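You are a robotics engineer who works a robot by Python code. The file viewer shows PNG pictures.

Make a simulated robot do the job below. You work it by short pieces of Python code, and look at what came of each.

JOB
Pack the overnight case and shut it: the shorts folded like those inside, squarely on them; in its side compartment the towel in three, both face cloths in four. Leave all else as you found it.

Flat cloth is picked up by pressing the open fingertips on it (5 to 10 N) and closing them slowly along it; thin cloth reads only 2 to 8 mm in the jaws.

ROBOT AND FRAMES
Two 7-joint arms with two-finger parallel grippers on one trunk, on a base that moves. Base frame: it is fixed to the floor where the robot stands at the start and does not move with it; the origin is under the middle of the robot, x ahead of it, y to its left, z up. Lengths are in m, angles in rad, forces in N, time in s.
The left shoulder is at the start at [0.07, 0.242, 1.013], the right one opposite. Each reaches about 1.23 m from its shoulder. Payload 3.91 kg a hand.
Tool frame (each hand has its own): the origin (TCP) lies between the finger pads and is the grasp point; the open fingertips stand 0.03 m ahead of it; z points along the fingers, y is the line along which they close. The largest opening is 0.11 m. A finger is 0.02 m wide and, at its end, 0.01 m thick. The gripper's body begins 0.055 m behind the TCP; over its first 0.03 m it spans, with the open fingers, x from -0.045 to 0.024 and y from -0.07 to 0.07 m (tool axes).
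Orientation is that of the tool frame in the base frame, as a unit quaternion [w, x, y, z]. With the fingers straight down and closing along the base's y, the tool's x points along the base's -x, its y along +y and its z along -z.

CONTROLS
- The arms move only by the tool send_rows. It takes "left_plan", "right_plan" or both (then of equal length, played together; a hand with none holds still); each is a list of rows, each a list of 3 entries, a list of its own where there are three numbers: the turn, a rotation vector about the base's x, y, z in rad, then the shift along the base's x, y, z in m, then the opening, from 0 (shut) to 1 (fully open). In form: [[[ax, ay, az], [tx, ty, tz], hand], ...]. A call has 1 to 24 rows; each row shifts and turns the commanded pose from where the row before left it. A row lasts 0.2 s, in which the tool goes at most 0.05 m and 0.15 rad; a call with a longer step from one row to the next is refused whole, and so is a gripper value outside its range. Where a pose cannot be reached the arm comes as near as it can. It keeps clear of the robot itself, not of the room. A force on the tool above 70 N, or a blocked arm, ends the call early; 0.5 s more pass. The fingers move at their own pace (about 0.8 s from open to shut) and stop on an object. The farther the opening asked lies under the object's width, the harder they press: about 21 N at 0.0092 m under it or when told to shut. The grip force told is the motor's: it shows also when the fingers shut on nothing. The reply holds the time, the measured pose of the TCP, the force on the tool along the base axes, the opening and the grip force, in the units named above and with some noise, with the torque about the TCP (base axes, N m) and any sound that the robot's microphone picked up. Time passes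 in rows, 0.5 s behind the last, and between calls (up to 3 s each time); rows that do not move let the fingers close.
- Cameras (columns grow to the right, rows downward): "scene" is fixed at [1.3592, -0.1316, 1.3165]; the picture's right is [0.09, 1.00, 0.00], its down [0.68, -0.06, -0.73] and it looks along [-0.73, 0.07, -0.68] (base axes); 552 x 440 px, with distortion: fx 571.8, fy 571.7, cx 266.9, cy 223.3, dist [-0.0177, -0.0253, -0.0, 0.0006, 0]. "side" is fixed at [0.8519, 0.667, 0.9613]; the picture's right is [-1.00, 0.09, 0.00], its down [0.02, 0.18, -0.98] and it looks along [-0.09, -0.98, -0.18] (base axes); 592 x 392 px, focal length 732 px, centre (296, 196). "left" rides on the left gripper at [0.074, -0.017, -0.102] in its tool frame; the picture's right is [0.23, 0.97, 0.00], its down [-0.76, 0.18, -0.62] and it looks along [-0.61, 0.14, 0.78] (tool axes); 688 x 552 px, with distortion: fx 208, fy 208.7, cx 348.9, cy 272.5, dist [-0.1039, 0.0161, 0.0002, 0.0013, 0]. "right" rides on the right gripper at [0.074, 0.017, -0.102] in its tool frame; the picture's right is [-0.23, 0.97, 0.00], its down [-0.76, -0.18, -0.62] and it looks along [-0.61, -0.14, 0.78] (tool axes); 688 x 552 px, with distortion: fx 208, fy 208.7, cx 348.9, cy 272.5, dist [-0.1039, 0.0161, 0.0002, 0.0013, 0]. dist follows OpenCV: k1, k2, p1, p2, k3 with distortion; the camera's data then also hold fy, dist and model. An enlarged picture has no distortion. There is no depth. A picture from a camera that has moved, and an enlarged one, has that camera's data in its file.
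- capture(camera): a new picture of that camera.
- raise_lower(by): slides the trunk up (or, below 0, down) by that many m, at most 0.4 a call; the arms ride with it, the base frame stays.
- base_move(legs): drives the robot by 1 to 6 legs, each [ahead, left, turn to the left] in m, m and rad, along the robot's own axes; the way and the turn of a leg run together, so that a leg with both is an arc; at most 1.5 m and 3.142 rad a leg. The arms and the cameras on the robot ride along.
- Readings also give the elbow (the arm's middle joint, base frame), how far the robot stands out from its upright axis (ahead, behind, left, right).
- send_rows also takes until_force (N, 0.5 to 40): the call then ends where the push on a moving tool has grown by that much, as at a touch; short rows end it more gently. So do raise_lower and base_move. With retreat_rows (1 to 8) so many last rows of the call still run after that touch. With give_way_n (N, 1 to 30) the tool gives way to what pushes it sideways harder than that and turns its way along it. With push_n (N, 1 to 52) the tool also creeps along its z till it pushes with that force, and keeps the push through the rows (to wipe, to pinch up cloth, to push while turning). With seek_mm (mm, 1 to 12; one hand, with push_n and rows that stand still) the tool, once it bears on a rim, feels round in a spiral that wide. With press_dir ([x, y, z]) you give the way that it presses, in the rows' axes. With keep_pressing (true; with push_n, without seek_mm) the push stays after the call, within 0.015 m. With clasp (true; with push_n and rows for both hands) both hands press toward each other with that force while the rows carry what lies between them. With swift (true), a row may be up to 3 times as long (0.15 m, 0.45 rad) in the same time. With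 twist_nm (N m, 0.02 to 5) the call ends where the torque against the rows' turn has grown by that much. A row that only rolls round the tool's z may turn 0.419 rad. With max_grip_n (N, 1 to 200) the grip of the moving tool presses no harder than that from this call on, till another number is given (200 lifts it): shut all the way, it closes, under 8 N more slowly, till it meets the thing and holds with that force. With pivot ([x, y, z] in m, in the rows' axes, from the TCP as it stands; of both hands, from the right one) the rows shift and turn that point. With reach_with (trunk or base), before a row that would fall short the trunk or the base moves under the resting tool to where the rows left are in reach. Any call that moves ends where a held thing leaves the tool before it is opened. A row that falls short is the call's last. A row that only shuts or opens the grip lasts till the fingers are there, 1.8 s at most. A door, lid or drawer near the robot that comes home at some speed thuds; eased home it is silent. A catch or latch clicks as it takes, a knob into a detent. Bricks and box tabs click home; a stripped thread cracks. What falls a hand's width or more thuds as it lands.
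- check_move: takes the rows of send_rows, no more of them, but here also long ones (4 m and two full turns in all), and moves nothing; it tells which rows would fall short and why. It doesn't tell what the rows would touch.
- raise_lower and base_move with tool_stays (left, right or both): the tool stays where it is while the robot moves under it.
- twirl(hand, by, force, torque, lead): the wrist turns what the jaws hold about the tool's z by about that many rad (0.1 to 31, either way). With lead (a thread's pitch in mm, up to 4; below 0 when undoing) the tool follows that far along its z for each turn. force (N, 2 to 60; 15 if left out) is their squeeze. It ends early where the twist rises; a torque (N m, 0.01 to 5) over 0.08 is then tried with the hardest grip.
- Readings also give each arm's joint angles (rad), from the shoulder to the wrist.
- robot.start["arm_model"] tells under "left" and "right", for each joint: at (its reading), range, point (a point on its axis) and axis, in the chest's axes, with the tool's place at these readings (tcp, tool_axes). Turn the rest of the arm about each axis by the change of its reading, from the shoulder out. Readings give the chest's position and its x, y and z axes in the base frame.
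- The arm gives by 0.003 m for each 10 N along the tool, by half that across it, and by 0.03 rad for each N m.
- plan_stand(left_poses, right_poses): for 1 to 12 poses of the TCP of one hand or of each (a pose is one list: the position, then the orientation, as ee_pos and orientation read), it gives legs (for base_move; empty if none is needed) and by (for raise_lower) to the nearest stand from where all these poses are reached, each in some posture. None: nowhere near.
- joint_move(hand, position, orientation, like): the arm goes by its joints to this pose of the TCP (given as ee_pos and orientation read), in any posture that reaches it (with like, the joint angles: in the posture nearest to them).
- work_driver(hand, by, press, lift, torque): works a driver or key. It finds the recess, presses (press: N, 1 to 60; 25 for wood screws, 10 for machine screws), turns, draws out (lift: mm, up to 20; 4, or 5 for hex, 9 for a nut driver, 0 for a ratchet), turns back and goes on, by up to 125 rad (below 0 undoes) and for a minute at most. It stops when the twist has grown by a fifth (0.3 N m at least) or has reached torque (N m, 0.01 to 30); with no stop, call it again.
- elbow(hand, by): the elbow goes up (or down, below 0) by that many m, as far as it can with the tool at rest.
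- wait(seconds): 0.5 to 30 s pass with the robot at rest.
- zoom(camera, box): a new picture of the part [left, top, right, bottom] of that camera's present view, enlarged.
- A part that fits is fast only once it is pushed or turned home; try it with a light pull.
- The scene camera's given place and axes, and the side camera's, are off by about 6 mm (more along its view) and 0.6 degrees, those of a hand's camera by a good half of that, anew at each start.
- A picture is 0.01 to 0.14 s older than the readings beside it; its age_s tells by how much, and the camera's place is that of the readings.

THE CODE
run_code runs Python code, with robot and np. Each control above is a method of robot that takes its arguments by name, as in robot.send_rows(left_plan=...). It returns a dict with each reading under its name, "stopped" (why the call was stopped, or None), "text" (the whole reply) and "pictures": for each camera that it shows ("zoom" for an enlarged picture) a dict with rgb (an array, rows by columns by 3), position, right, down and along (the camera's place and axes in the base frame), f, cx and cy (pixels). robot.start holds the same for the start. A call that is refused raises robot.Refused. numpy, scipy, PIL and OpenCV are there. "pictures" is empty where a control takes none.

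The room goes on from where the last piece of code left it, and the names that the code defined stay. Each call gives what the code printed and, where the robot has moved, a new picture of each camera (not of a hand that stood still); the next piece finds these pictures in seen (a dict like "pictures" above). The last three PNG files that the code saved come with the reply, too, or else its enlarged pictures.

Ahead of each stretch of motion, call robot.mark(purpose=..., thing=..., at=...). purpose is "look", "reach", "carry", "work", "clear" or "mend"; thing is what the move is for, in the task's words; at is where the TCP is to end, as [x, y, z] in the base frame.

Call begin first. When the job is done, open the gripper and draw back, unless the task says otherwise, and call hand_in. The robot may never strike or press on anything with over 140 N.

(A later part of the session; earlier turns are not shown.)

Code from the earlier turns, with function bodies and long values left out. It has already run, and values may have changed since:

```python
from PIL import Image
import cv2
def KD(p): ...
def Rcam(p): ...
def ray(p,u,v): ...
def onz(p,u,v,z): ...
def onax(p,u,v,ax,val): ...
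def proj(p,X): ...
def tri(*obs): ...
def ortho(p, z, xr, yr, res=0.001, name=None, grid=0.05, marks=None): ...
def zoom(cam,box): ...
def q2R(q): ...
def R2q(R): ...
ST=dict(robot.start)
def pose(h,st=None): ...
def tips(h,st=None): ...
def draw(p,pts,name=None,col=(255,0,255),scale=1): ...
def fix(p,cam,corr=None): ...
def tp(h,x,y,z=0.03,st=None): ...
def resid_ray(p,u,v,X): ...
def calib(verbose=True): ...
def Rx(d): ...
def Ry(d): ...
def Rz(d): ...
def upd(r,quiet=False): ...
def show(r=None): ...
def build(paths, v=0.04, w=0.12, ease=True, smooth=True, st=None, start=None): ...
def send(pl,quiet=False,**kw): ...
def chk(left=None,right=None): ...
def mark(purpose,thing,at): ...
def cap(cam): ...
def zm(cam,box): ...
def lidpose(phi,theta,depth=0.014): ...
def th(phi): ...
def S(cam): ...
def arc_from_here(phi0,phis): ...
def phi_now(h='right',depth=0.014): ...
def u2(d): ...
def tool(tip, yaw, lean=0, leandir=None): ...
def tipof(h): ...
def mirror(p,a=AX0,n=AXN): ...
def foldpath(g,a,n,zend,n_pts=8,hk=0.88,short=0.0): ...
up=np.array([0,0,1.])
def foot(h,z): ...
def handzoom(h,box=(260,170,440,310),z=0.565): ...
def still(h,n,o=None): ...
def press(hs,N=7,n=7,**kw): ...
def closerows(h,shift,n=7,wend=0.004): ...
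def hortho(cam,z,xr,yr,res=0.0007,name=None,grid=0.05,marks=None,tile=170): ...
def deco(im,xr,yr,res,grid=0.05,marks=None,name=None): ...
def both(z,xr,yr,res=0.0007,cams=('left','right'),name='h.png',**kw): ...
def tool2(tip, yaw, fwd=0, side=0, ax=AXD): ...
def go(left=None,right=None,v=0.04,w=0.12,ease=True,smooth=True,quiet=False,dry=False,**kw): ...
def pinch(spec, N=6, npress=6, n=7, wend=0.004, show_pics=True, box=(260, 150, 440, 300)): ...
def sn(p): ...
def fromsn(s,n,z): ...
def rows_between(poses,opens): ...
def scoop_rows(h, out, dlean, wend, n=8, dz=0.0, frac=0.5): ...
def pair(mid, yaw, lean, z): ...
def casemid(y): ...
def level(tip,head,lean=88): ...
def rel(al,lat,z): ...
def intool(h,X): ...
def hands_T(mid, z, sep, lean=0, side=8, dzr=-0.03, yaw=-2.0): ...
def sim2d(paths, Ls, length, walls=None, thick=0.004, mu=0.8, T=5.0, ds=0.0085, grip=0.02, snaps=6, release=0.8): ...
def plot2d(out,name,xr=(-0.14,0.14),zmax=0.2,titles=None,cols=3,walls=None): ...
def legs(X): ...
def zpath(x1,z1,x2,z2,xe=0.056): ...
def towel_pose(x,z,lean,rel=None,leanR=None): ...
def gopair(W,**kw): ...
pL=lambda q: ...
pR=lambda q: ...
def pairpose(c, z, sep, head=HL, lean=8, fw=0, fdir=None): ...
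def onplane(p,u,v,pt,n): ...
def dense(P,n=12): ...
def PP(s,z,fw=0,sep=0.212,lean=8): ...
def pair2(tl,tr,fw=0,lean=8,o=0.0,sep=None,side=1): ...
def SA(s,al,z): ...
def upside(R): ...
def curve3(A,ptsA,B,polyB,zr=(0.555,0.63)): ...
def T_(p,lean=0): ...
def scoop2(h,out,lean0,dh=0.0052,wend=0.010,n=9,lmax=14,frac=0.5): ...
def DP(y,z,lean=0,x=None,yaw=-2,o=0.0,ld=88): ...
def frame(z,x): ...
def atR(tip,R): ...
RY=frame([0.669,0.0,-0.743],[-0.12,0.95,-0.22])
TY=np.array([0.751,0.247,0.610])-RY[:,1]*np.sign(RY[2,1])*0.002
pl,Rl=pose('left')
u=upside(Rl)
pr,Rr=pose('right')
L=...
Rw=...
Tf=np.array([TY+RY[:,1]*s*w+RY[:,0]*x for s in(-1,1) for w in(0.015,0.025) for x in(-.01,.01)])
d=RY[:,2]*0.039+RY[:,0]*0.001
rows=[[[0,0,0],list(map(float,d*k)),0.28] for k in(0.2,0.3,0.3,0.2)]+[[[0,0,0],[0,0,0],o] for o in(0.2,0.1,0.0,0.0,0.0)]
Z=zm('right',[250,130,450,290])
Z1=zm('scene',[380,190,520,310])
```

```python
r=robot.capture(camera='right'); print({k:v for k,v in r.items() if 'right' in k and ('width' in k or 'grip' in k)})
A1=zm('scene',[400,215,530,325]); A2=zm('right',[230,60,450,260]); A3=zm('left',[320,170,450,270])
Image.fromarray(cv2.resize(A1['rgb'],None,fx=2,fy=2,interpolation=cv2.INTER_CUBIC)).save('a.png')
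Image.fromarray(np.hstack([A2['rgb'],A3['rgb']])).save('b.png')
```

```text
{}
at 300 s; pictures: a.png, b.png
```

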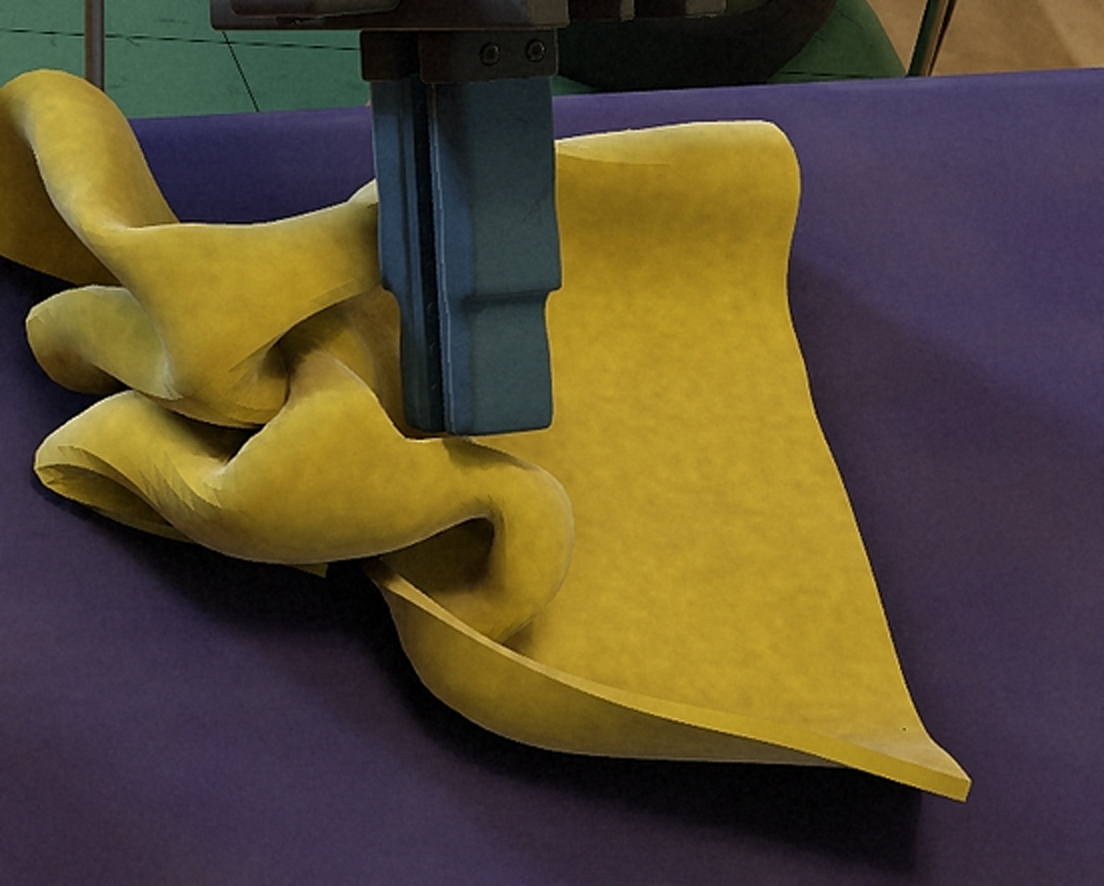

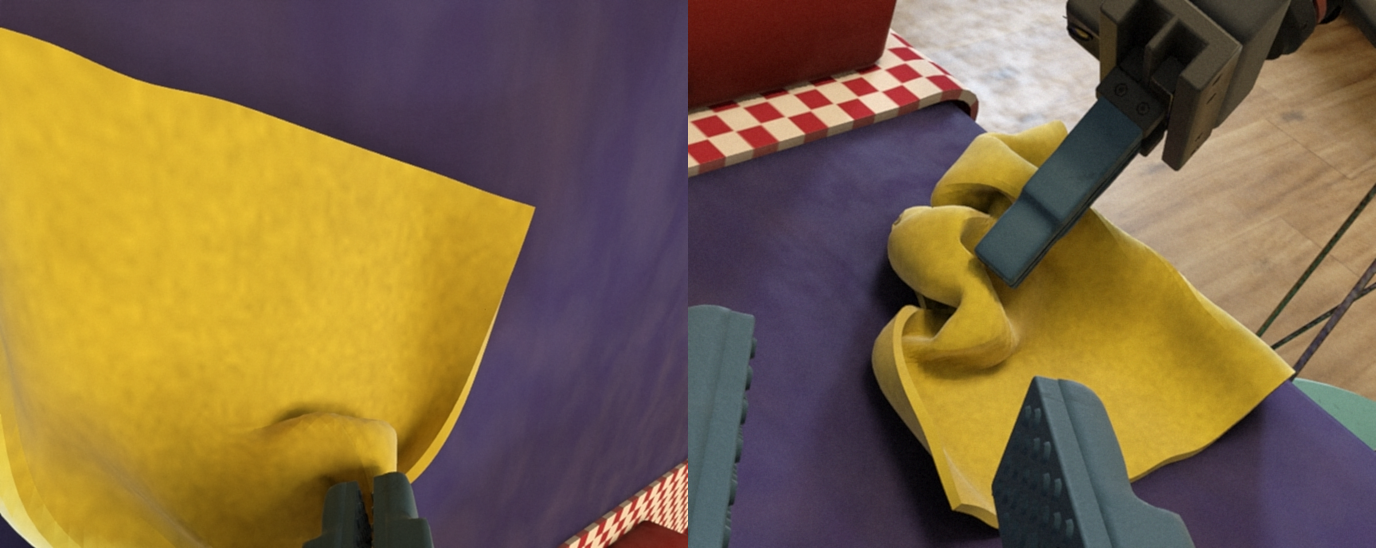

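```python
print('Yd',tri((A1,969/2,790/2),(A2,534,207),(A3,263,510)))
rimS=np.array([(968,790),(900,765),(820,737),(720,715),(620,690),(520,655),(440,615),(380,572)])/2
rimL=[(263,508),(252,468),(238,428),(222,388),(211,352),(213,322),(225,308)]
for o in curve3(A1,[tuple(x) for x in rimS[1:]],A3,rimL): print('rim',o)
eR=[(534,207),(460,185),(380,157),(300,128),(220,100),(150,83),(80,57),(0,28)]
for o in curve3(A1,[tuple(np.array(x)/2) for x in[(945,752),(918,722),(898,670),(872,570),(842,480),(808,380),(790,290)]],A2,eR): print('edge',o)
print('Ye',onz(A1,326/2,573/2,0.563))
hortho('scene',0.575,(0.6,0.9),(0.12,0.4),res=0.0005,name='a.png')
```

```text
Yd (array([0.8412, 0.32  , 0.5885]), [0.0014, 0.0007, 0.0016])
rim (array([0.839 , 0.304 , 0.5978]), np.float64(0.5))
rim (array([0.8326, 0.2897, 0.6002]), np.float64(0.3))
rim (array([0.8233, 0.2737, 0.5974]), np.float64(0.3))
rim (array([0.8116, 0.2588, 0.5926]), np.float64(0.5))
rim (array([0.7979, 0.244 , 0.5886]), np.float64(0.4))
rim (array([0.7829, 0.2332, 0.5846]), np.float64(0.4))
rim (array([0.7666, 0.2269, 0.5798]), np.float64(9.0))
edge (array([0.8253, 0.3237, 0.5822]), np.float64(0.7))
edge (array([0.8085, 0.3287, 0.5702]), np.float64(0.5))
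edge (array([0.7927, 0.3318, 0.5674]), np.float64(0.0))
edge (array([0.7684, 0.3352, 0.5706]), np.float64(0.3))
edge (array([0.7413, 0.3402, 0.5682]), np.float64(0.5))
edge (array([0.7124, 0.344 , 0.5686]), np.float64(0.6))
edge (array([0.6947, 0.344 , 0.579 ]), np.float64(8.1))
Ye [0.7521 0.2234 0.563 ]
at 300 s; pictures: a.png
```

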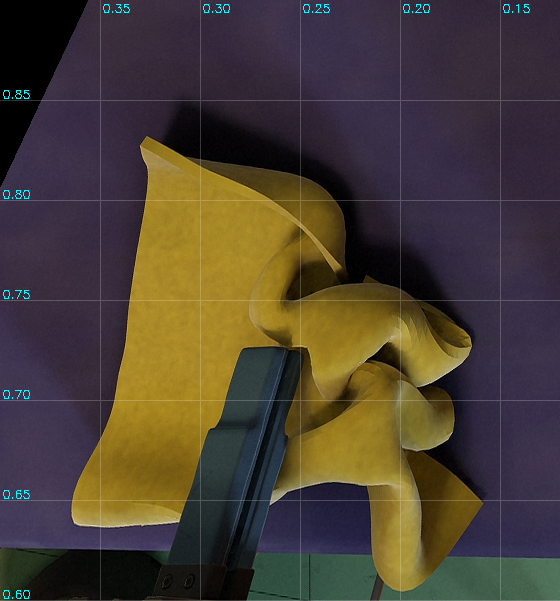

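```python
RL=frame([-0.5,0.06,-0.865],[-0.27,-0.95,0.1])
TL=np.array([0.826,0.3035,0.578])
pr,Rr=pose('right')
Rw=[(pr-Rr[:,2]*0.05,Rr,0.2),(*tool((0.69,0.14,0.73),-122,62,212),0.36),(*tool((0.69,0.10,0.76),-135,75,225),0.36)]
L=[(*tool((0.945,0.35,0.73),52,62,35),0.36),(*atR(TL-RL[:,2]*0.09,RL),0.36),(*atR(TL-RL[:,2]*0.045,RL),0.36)]
go(left=L,right=Rw,v=0.03,dry=True)
mark('reach','yellow face cloth',atR(TL,RL)[0])
r=go(left=L,right=Rw,v=0.03)
Z=zm('left',[250,130,450,290]); 
Tf=np.array([TL+RL[:,1]*s*w+RL[:,0]*x for s in(-1,1) for w in(0.02,0.03) for x in(-.01,.01)]); print(Tf.round(3))
Image.fromarray(draw(Z,Tf)).save('h.png')
Z1=zm('scene',[420,220,552,340]); Image.fromarray(draw(Z1,Tf,scale=2)).save('a.png')
```

```text
rows 18 CHECK: every row is in reach
t=304.7 stopped=None
 left: p=[0.8633, 0.2985, 0.6432] F=[0.4, -0.1, 0.1] w=0.0381 g=0.0
 right: p=[0.6694, 0.0811, 0.7682] F=[2.3, 1.5, 0.1] w=0.0397 g=0.1
  > left joints allow a turn about the tool's z of: [2.618, -3.316]
  > right joints allow a turn about the tool's z of: [2.967, -4.014]
[[0.845 0.307 0.567]
 [0.84  0.288 0.569]
 [0.853 0.305 0.562]
 [0.848 0.285 0.564]
 [0.812 0.319 0.587]
 [0.807 0.3   0.589]
 [0.804 0.322 0.592]
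 [0.799 0.302 0.594]]
at 305 s; pictures: scene, right, left, side, h.png, a.png
```

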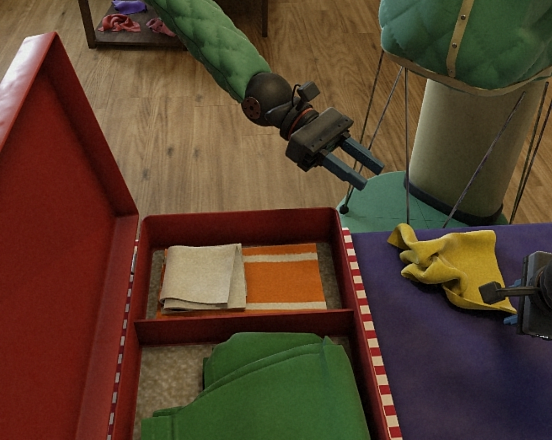

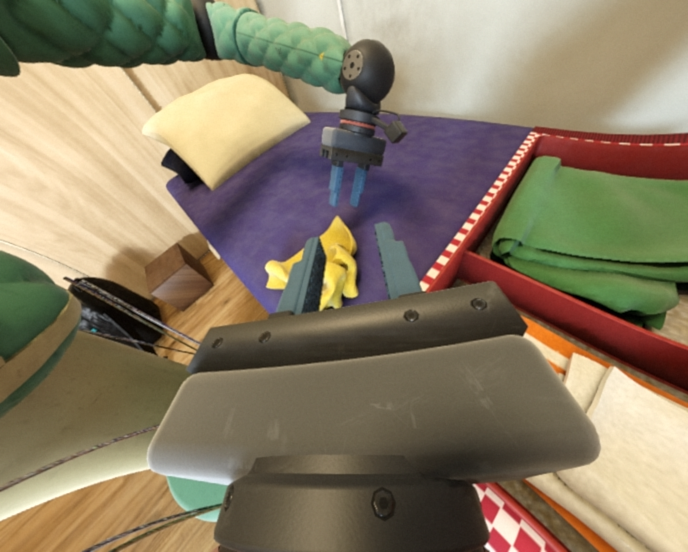

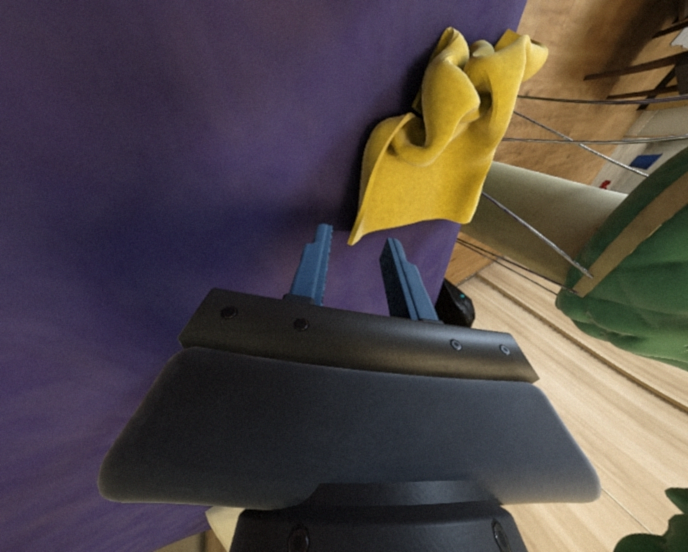

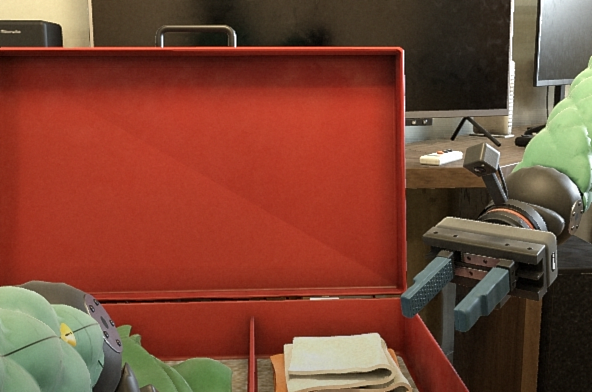

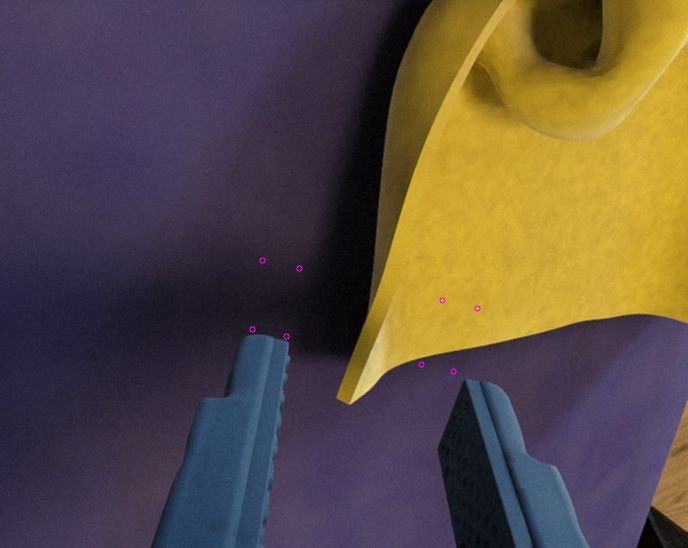

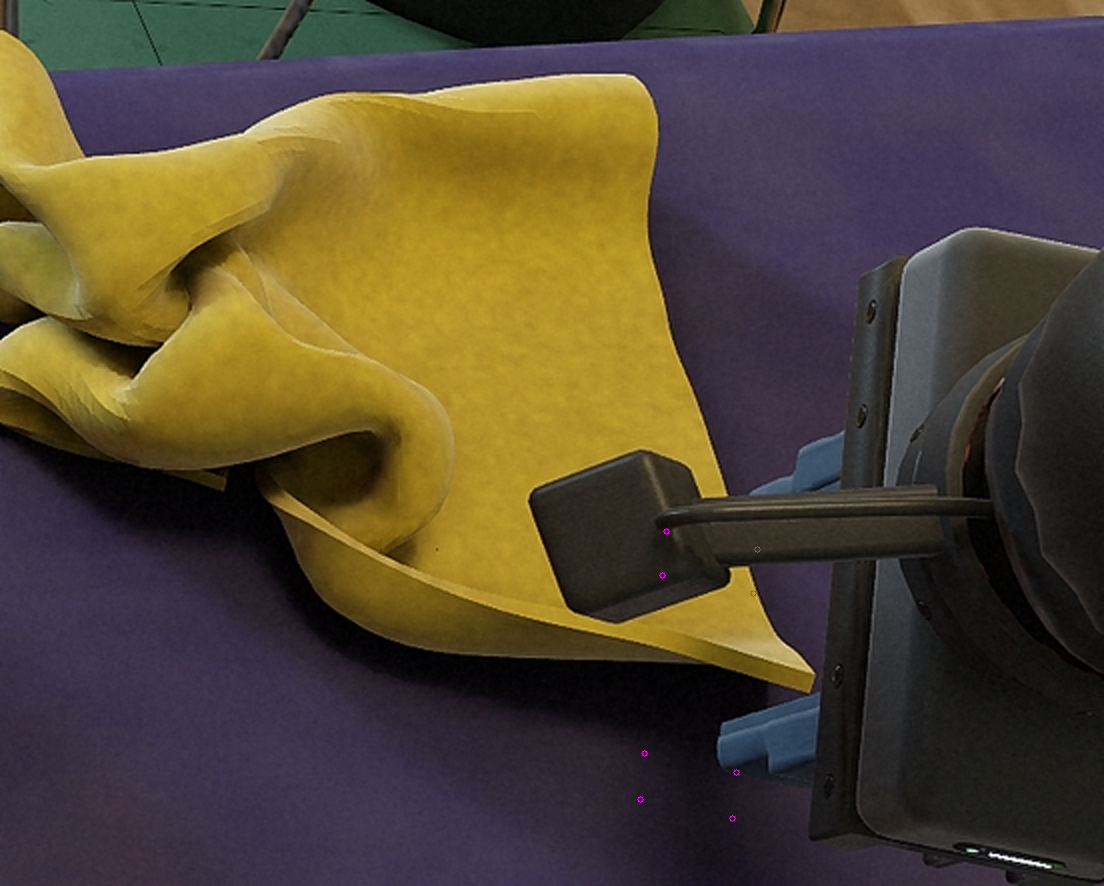

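```python
d=RL[:,2]*0.046+RL[:,0]*0.002
rows=[[[0,0,0],list(map(float,d*k)),o] for k,o in((0.2,0.34),(0.3,0.31),(0.3,0.28),(0.2,0.25))]
rows+=[[[0,0,0],list(map(float,RL[:,2]*0.002)),o] for o in(0.2,0.13,0.05)]+[[[0,0,0],[0,0,0],0.0]]*3
r=send({'left_plan':rows})
print(tips('left').round(3))
Z=zm('left',[250,130,450,290]); Image.fromarray(Z['rgb']).save('h.png')
```

```text
t=307.0 stopped=None
 left: p=[0.8369, 0.3001, 0.5982] F=[0.4, 0.1, 0.4] w=0.0035 g=14.4
 right: p=[0.6694, 0.081, 0.7683] F=[2.3, 1.6, 0.1] w=0.0397 g=0.0
  > left joints allow a turn about the tool's z of: [2.618, -3.316]
[[0.826 0.311 0.571]
 [0.834 0.308 0.566]
 [0.82  0.292 0.572]
 [0.829 0.289 0.567]
 [0.823 0.312 0.572]
 [0.815 0.315 0.577]
 [0.818 0.293 0.574]
 [0.809 0.296 0.579]]
at 307 s; pictures: scene, left, side, h.png
```

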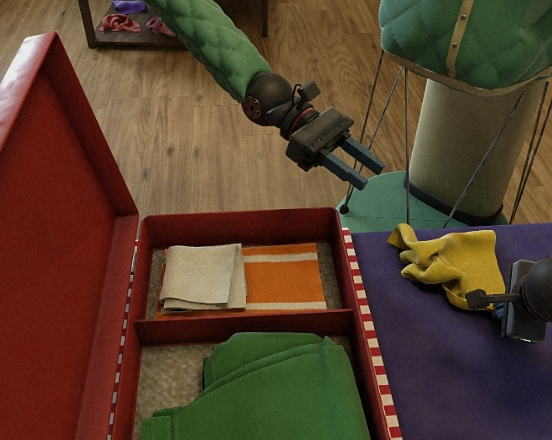

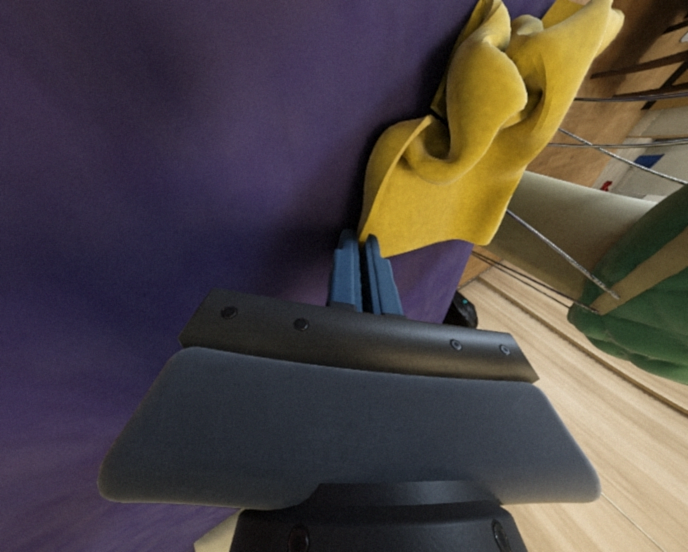

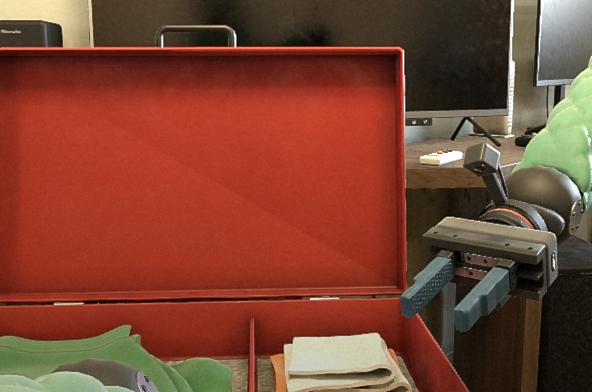

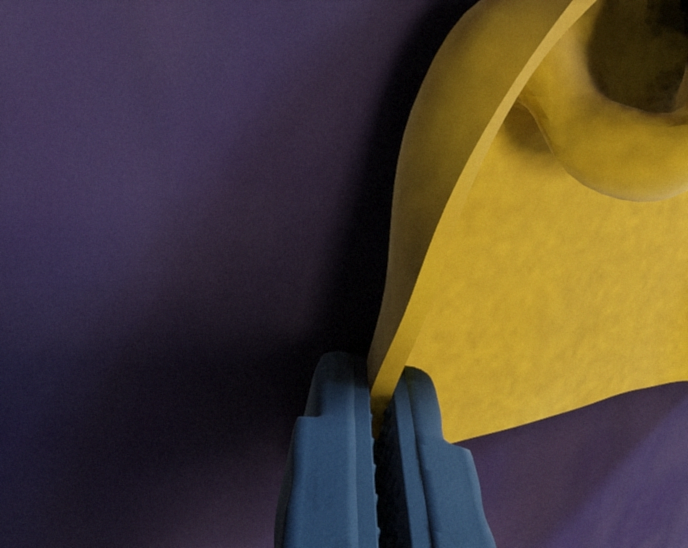

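```python
L=[(*tool((0.815,0.295,0.68),70,18,-10),0),(*tool((0.83,0.265,0.85),55,8,225),0),(*tool((0.865,0.25,0.95),45,18,225),0)]
go(left=L,dry=True)
mark('carry','yellow face cloth',L[-1][0])
r=go(left=L,v=0.035)
B1=zm('scene',[420,90,552,400]); B2=zm('right',[250,0,450,260]); B3=zm('left',[250,100,470,300])
Image.fromarray(cv2.resize(B1['rgb'],None,fx=2,fy=2,interpolation=cv2.INTER_CUBIC)).save('a.png')
Image.fromarray(np.hstack([B2['rgb'],B3['rgb']])).save('b.png')
```

```text
rows 11 CHECK: every row is in reach
t=310.8 stopped=None
 left: p=[0.8571, 0.2426, 0.9789] F=[0.4, 0.0, -0.5] w=0.0032 g=13.4
 right: p=[0.6694, 0.0805, 0.7684] F=[2.5, 1.4, 0.3] w=0.0397 g=0.0
  > left joints allow a turn about the tool's z of: [2.443, -3.316]
at 311 s; pictures: scene, left, side, a.png, b.png
```

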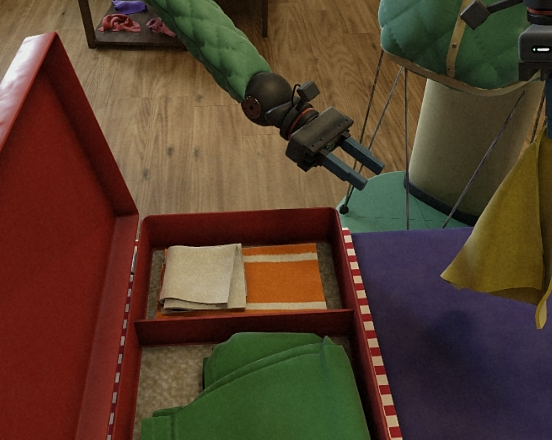

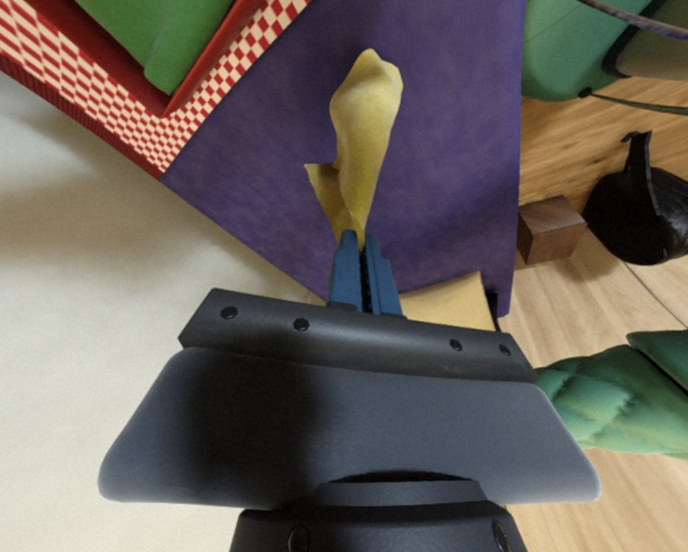

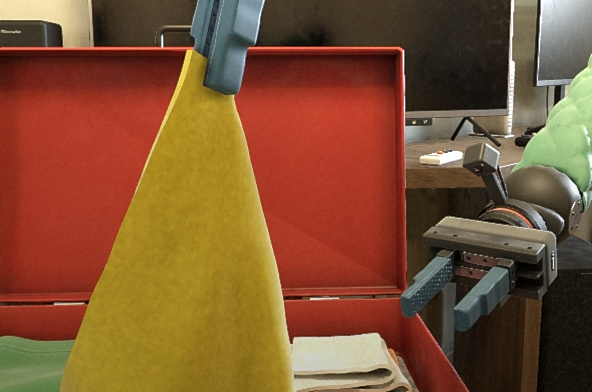

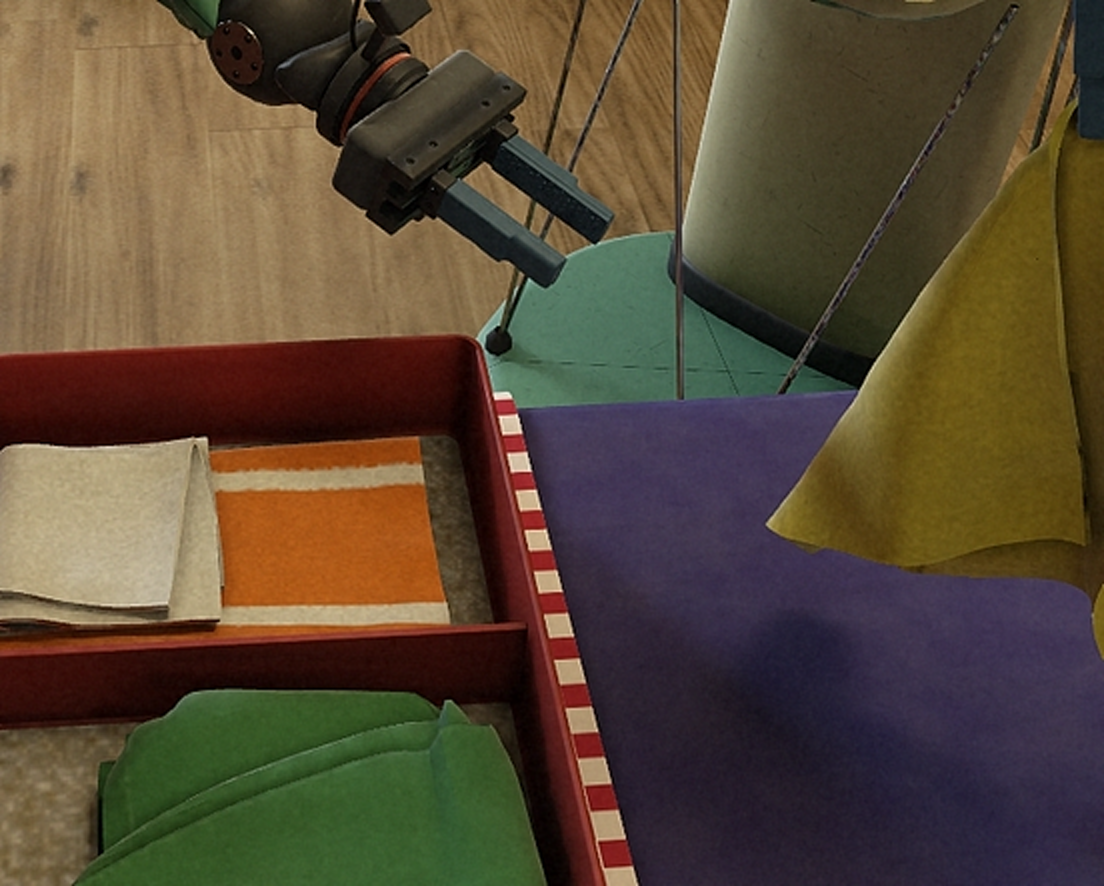

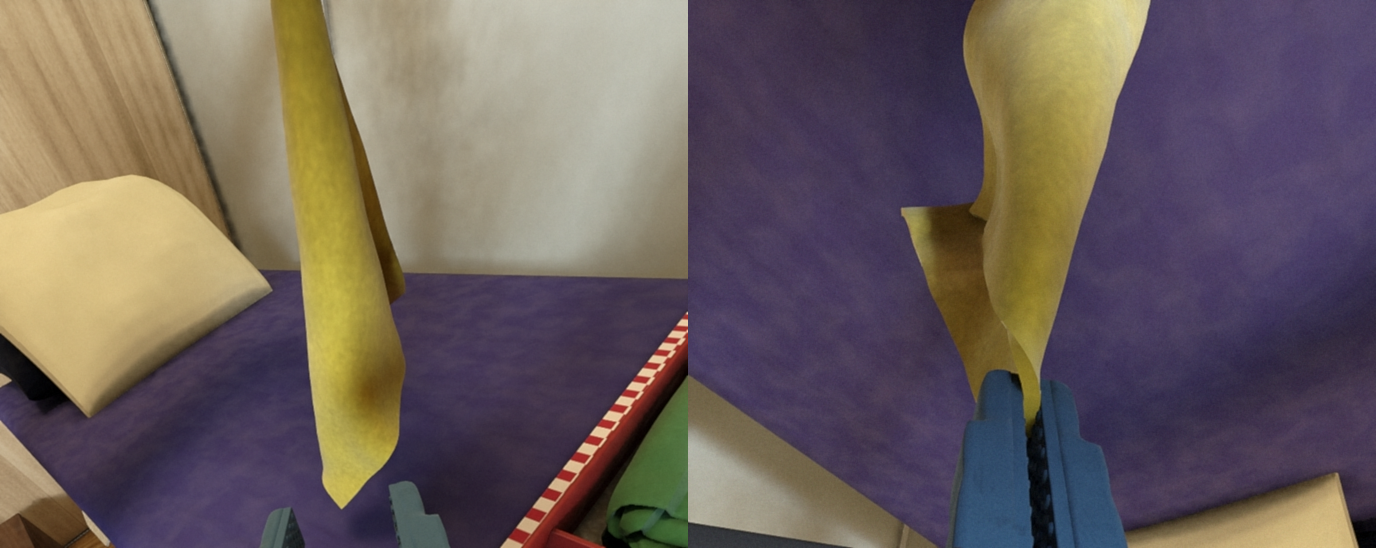

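```python
C1=zm('scene',[470,230,552,340]); C2=zm('left',[285,40,425,200]); C3=zm('right',[300,90,420,250])
Image.fromarray(cv2.resize(C1['rgb'],None,fx=2,fy=2,interpolation=cv2.INTER_CUBIC)).save('a.png')
Image.fromarray(np.hstack([C2['rgb'],C3['rgb']])).save('b.png')
print('Ya',tri((B1,766/2,525/2),(B2,342,508)))
print('Ye?',tri((B1,1086/2,545/2),(B3,284,210)))
print('Yc?',tri((B1,1100/2,660/2),(B3,214,209)), tri((B2,402,295),(B3,214,209)))
```

```text
Ya (array([0.7753, 0.21  , 0.6279]), [0.0073, 0.0073])
Ye? (array([0.9206, 0.2716, 0.7631]), [0.0039, 0.0039])
Yc? (array([0.9675, 0.2598, 0.7424]), [0.0067, 0.0067]) (array([0.9644, 0.2634, 0.7305]), [0.0089, 0.0089])
at 315 s; pictures: a.png, b.png
```

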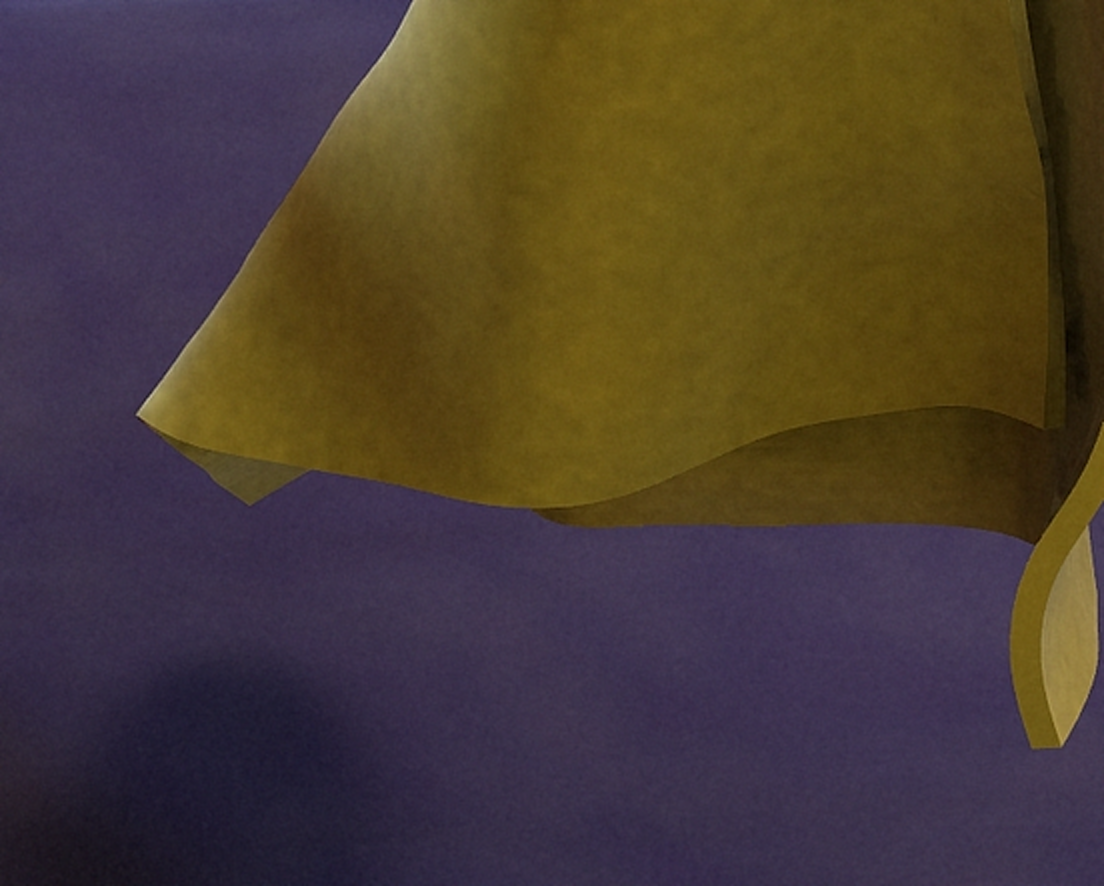

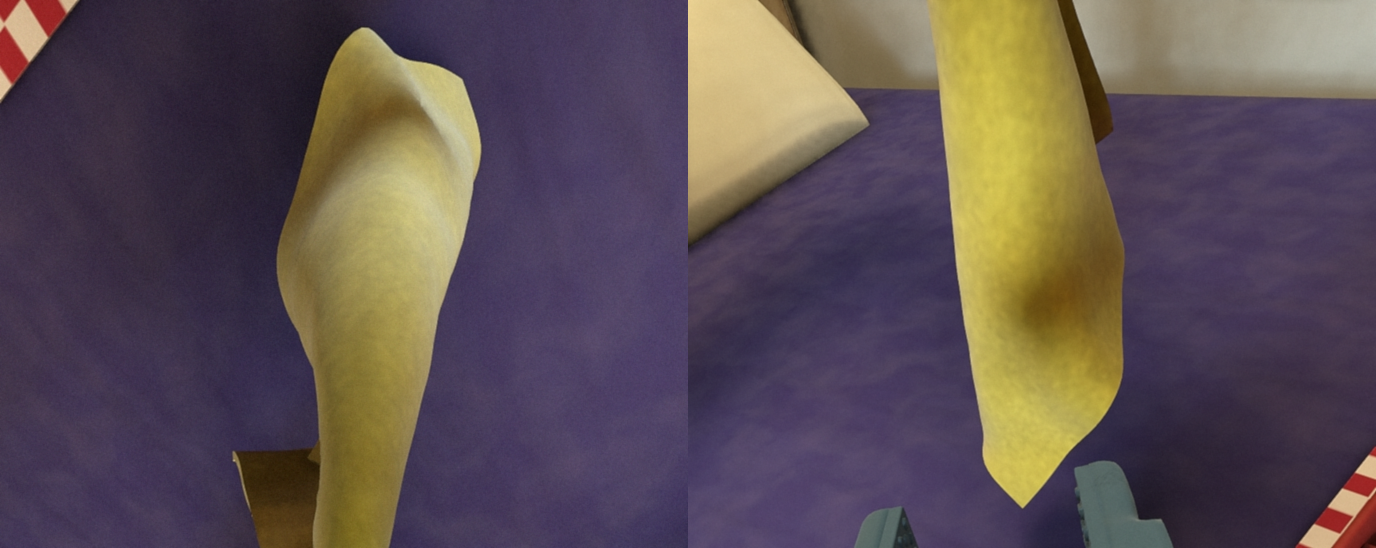

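```python
print(ST['left_elbow'],ST['left_joint angles'])
for hp,tip in((-30,(1.02,0.2,0.95)),(-45,(1.0,0.2,0.95)),(-60,(0.98,0.2,0.95)),(-75,(0.96,0.2,0.95))):
    print(hp); go(left=[(*tool(tip,hp,62,hp+180),0)],dry=True)
```

```text
[0.981, 0.668, 1.079] [1.847, 1.189, -1.527, 2.299, -1.421, 2.016, -0.389]
-30
rows 14 CHECK: every row is in reach
-45
rows 16 CHECK: every row is in reach
-60
rows 18 CHECK: every row is in reach
-75
rows 20 CHECK: every row is in reach
at 318 s; pictures: scene, side
```

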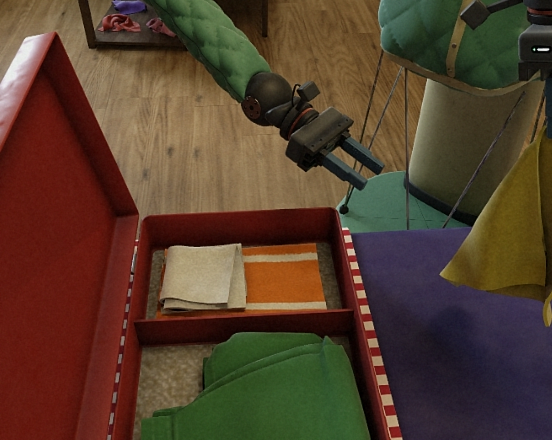

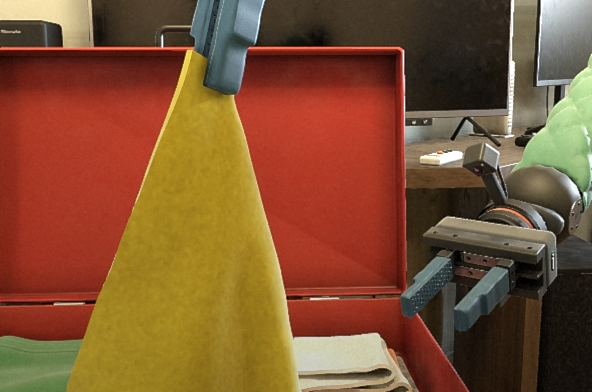

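```python
L=[(*tool((1.0,0.2,0.95),-45,62,135),0)]
mark('carry','yellow face cloth',L[-1][0])
r=go(left=L,v=0.03,w=0.11)
print(ST['left_elbow'])
B1=zm('scene',[400,150,552,420]); B2=zm('right',[290,20,490,240]); B3=cap('left')
Image.fromarray(cv2.resize(B1['rgb'],None,fx=2,fy=2,interpolation=cv2.INTER_CUBIC)).save('a.png')
Image.fromarray(B2['rgb']).save('b.png')
```

```text
t=322.2 stopped=None
 left: p=[0.9821, 0.2191, 0.9643] F=[-0.3, 0.1, 0.0] w=0.003 g=13.2
 right: p=[0.6694, 0.0807, 0.7684] F=[2.4, 1.2, 0.2] w=0.0397 g=0.0
  > left joints allow a turn about the tool's z of: [1.047, -4.887]
[0.905, 0.839, 1.021]
at 323 s; pictures: scene, left, side, a.png, b.png
```

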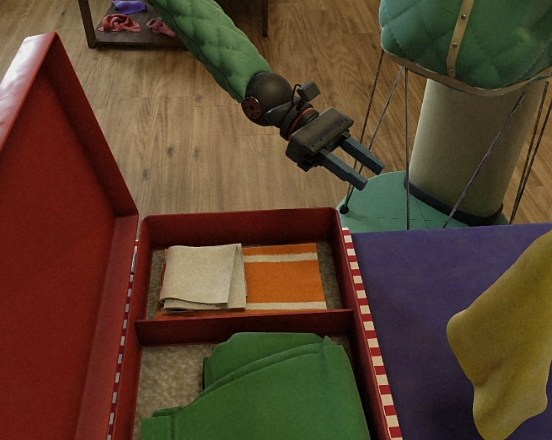

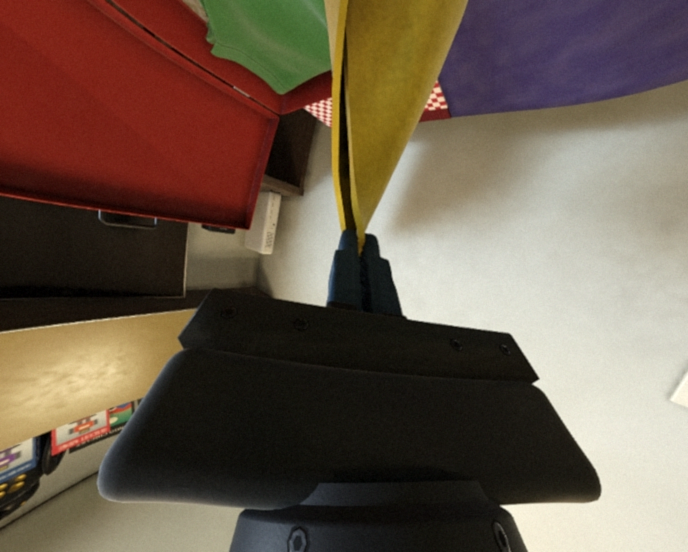

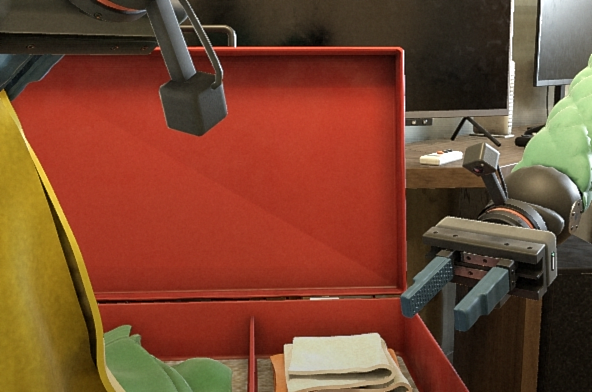

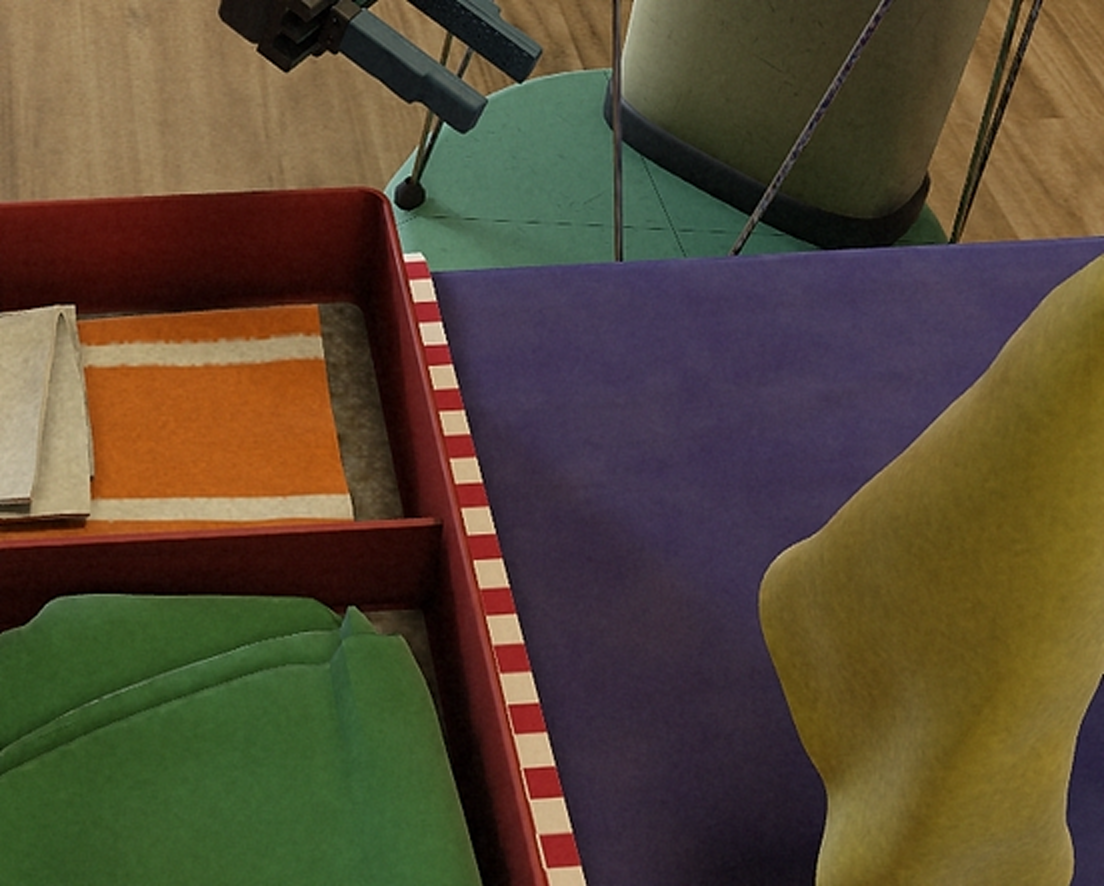

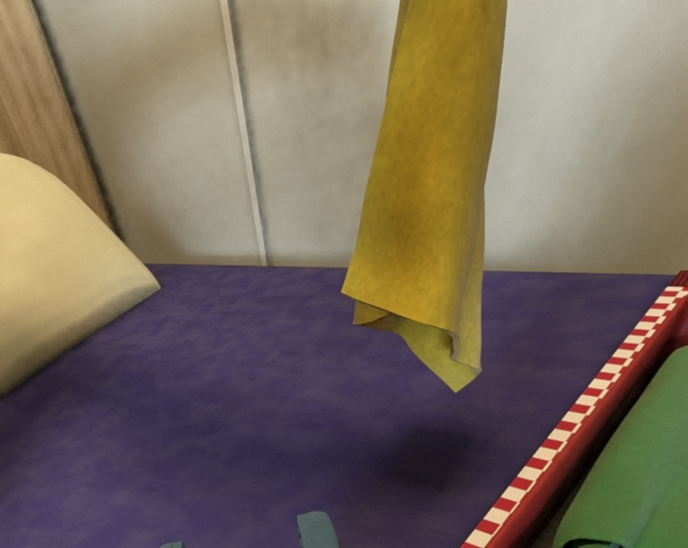

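```python
B1=zm('scene',[400,230,552,440]); B2=zm('right',[340,60,490,200]); B3=zm('left',[260,0,500,250]); B4=zm('side',[0,200,260,392])
Image.fromarray(np.hstack([cv2.resize(B1['rgb'],(683,548)),B2['rgb']])).save('a.png')
Image.fromarray(np.hstack([B3['rgb'],cv2.resize(B4['rgb'],(828,548))])).save('b.png')
```

```text
at 325 s; pictures: a.png, b.png
```

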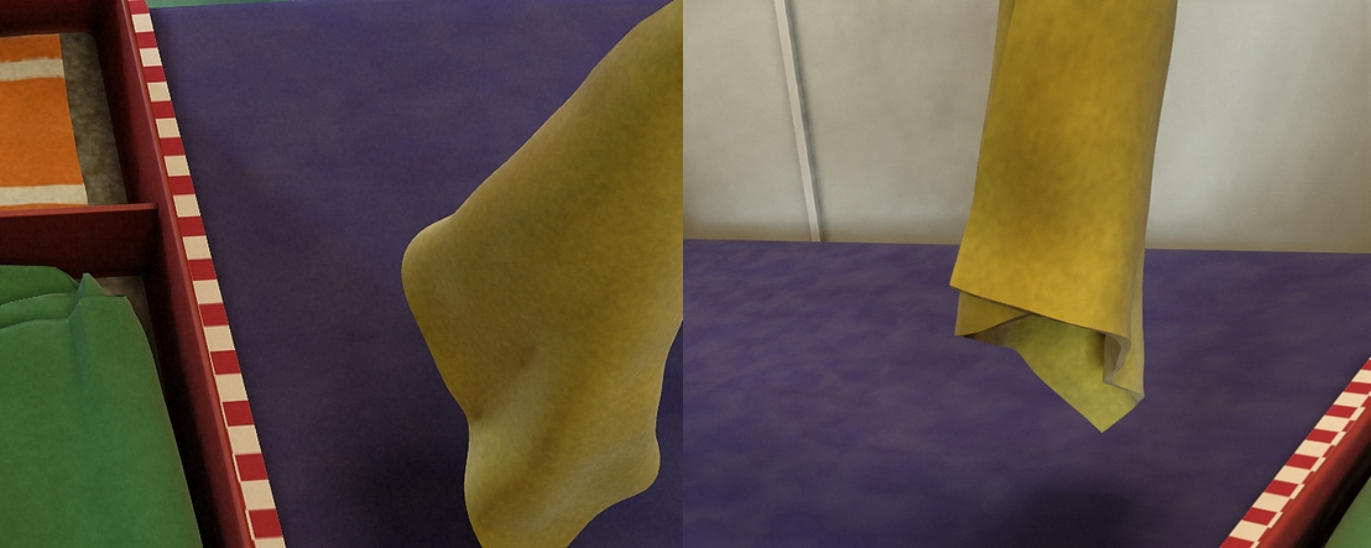

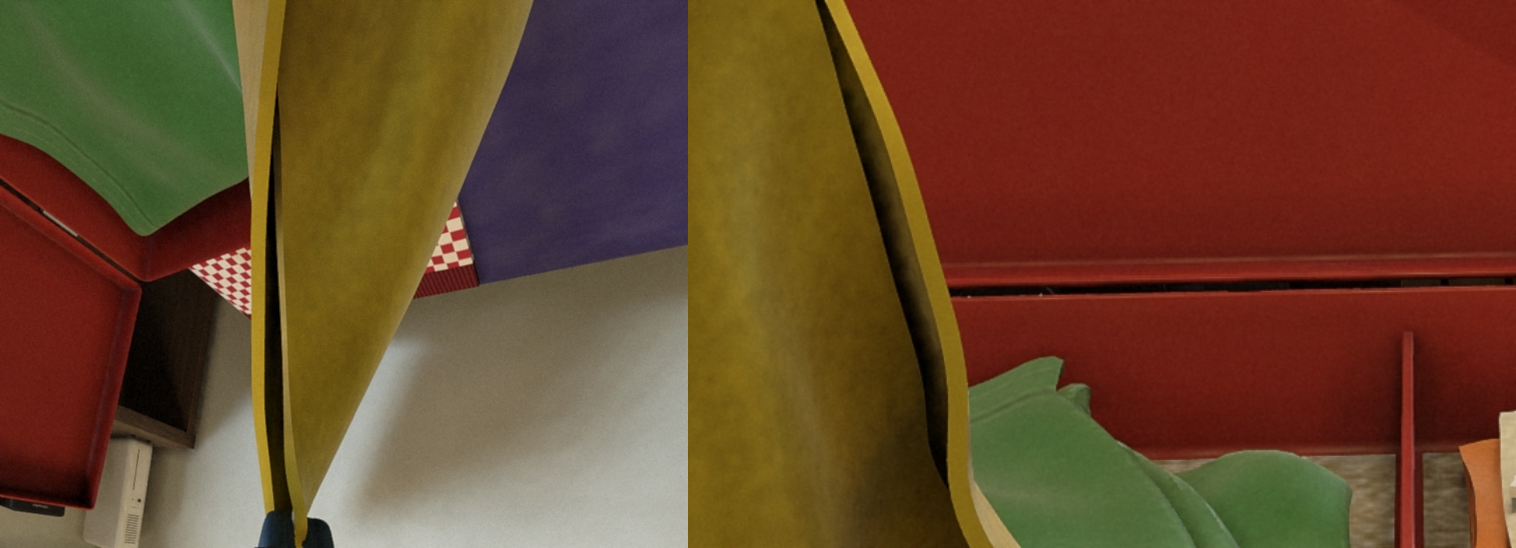

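```python
def bladeL(tip,hp,inc,roll):
    # left hand pointing toward heading hp, inc deg below level; camera rolled by roll deg from underneath toward hp-90
    z=u2(hp)*np.cos(np.radians(inc))-up*np.sin(np.radians(inc))
    dn=-up-z*(z@-up); dn/=np.linalg.norm(dn)
    x=dn*np.cos(np.radians(roll))+u2(hp-90)*np.sin(np.radians(roll))
    return atR(tip,frame(z,x))
H2=(*tool((0.945,0.22,0.96),-68,18,112),0)
go(left=[H2],dry=True)
for HLy in (60,75,90):
    a=u2(HLy); dl=u2(HLy+90); cen=np.array([1.0,0.33,0])
    seq=[H2,(*bladeL(cen+a*0.11+up*0.86,HLy-180,25,25),0),(*bladeL(cen+a*0.11+dl*0.08+up*0.68,HLy-180,25,30),0),(*bladeL(cen+a*0.11-dl*0.04+up*0.59,HLy-180,48,80),0)]
    print(HLy); go(left=seq,dry=True)
```

```text
rows 9 CHECK: every row is in reach
60
rows 30 CHECK: left hand would fall short: row 6, 7, 8, 9, 10, 11, 12, 13, 14, 15 (row 6: joint 7 at its end (1 is at the shoulder); short by 0.036 m and 0.105 rad; another posture of the arm reaches the last pose; with reach_with the robot looks for a place from which the rows are in reach)
75
rows 30 CHECK: left hand would fall short: row 6, 7, 8, 9, 10, 11, 12, 13, 14 (row 6: joint 7 at its end (1 is at the shoulder); short by 0.03 m and 0.07 rad; another posture of the arm reaches the last pose; with reach_with the robot looks for a place from which the rows are in reach)
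90
rows 31 CHECK: left hand would fall short: row 7, 8, 9, 10, 11, 12, 13 (row 7: joint 1, 7 at its end (1 is at the shoulder); short by 0.045 m and 0.105 rad; another posture of the arm reaches the last pose; with reach_with the robot looks for a place from which the rows are in reach)
at 325 s; pictures: scene, side
```

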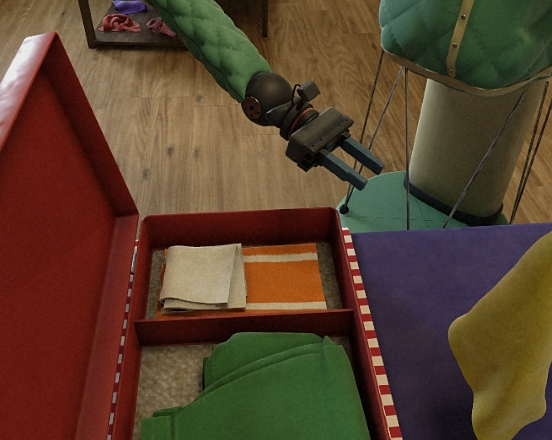

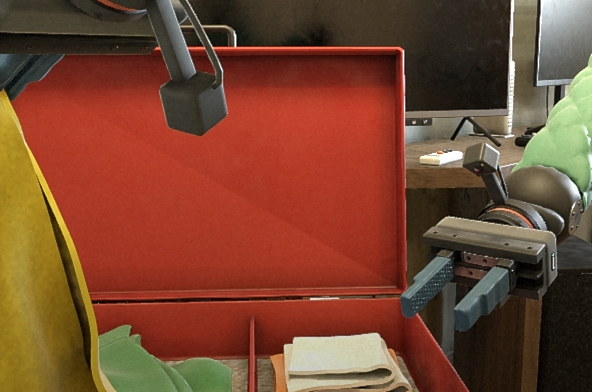

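```python
L=[(*tool((1.01,0.195,0.965),-45,104,135),0)]
go(left=L,dry=True)
mark('carry','yellow face cloth',L[-1][0])
r=go(left=L,v=0.03,w=0.11)
print(ST['left_elbow'])
```

```text
rows 8 CHECK: every row is in reach
t=334.0 stopped=None
 left: p=[0.9875, 0.2175, 0.969] F=[-0.5, 0.2, -0.1] w=0.003 g=12.9
 right: p=[0.6694, 0.0807, 0.7684] F=[2.4, 1.2, 0.4] w=0.0397 g=0.1
  > left joints allow a turn about the tool's z of: [0.0, -1.396]
[0.894, 0.855, 0.991]
at 334 s; pictures: scene, left, side
```

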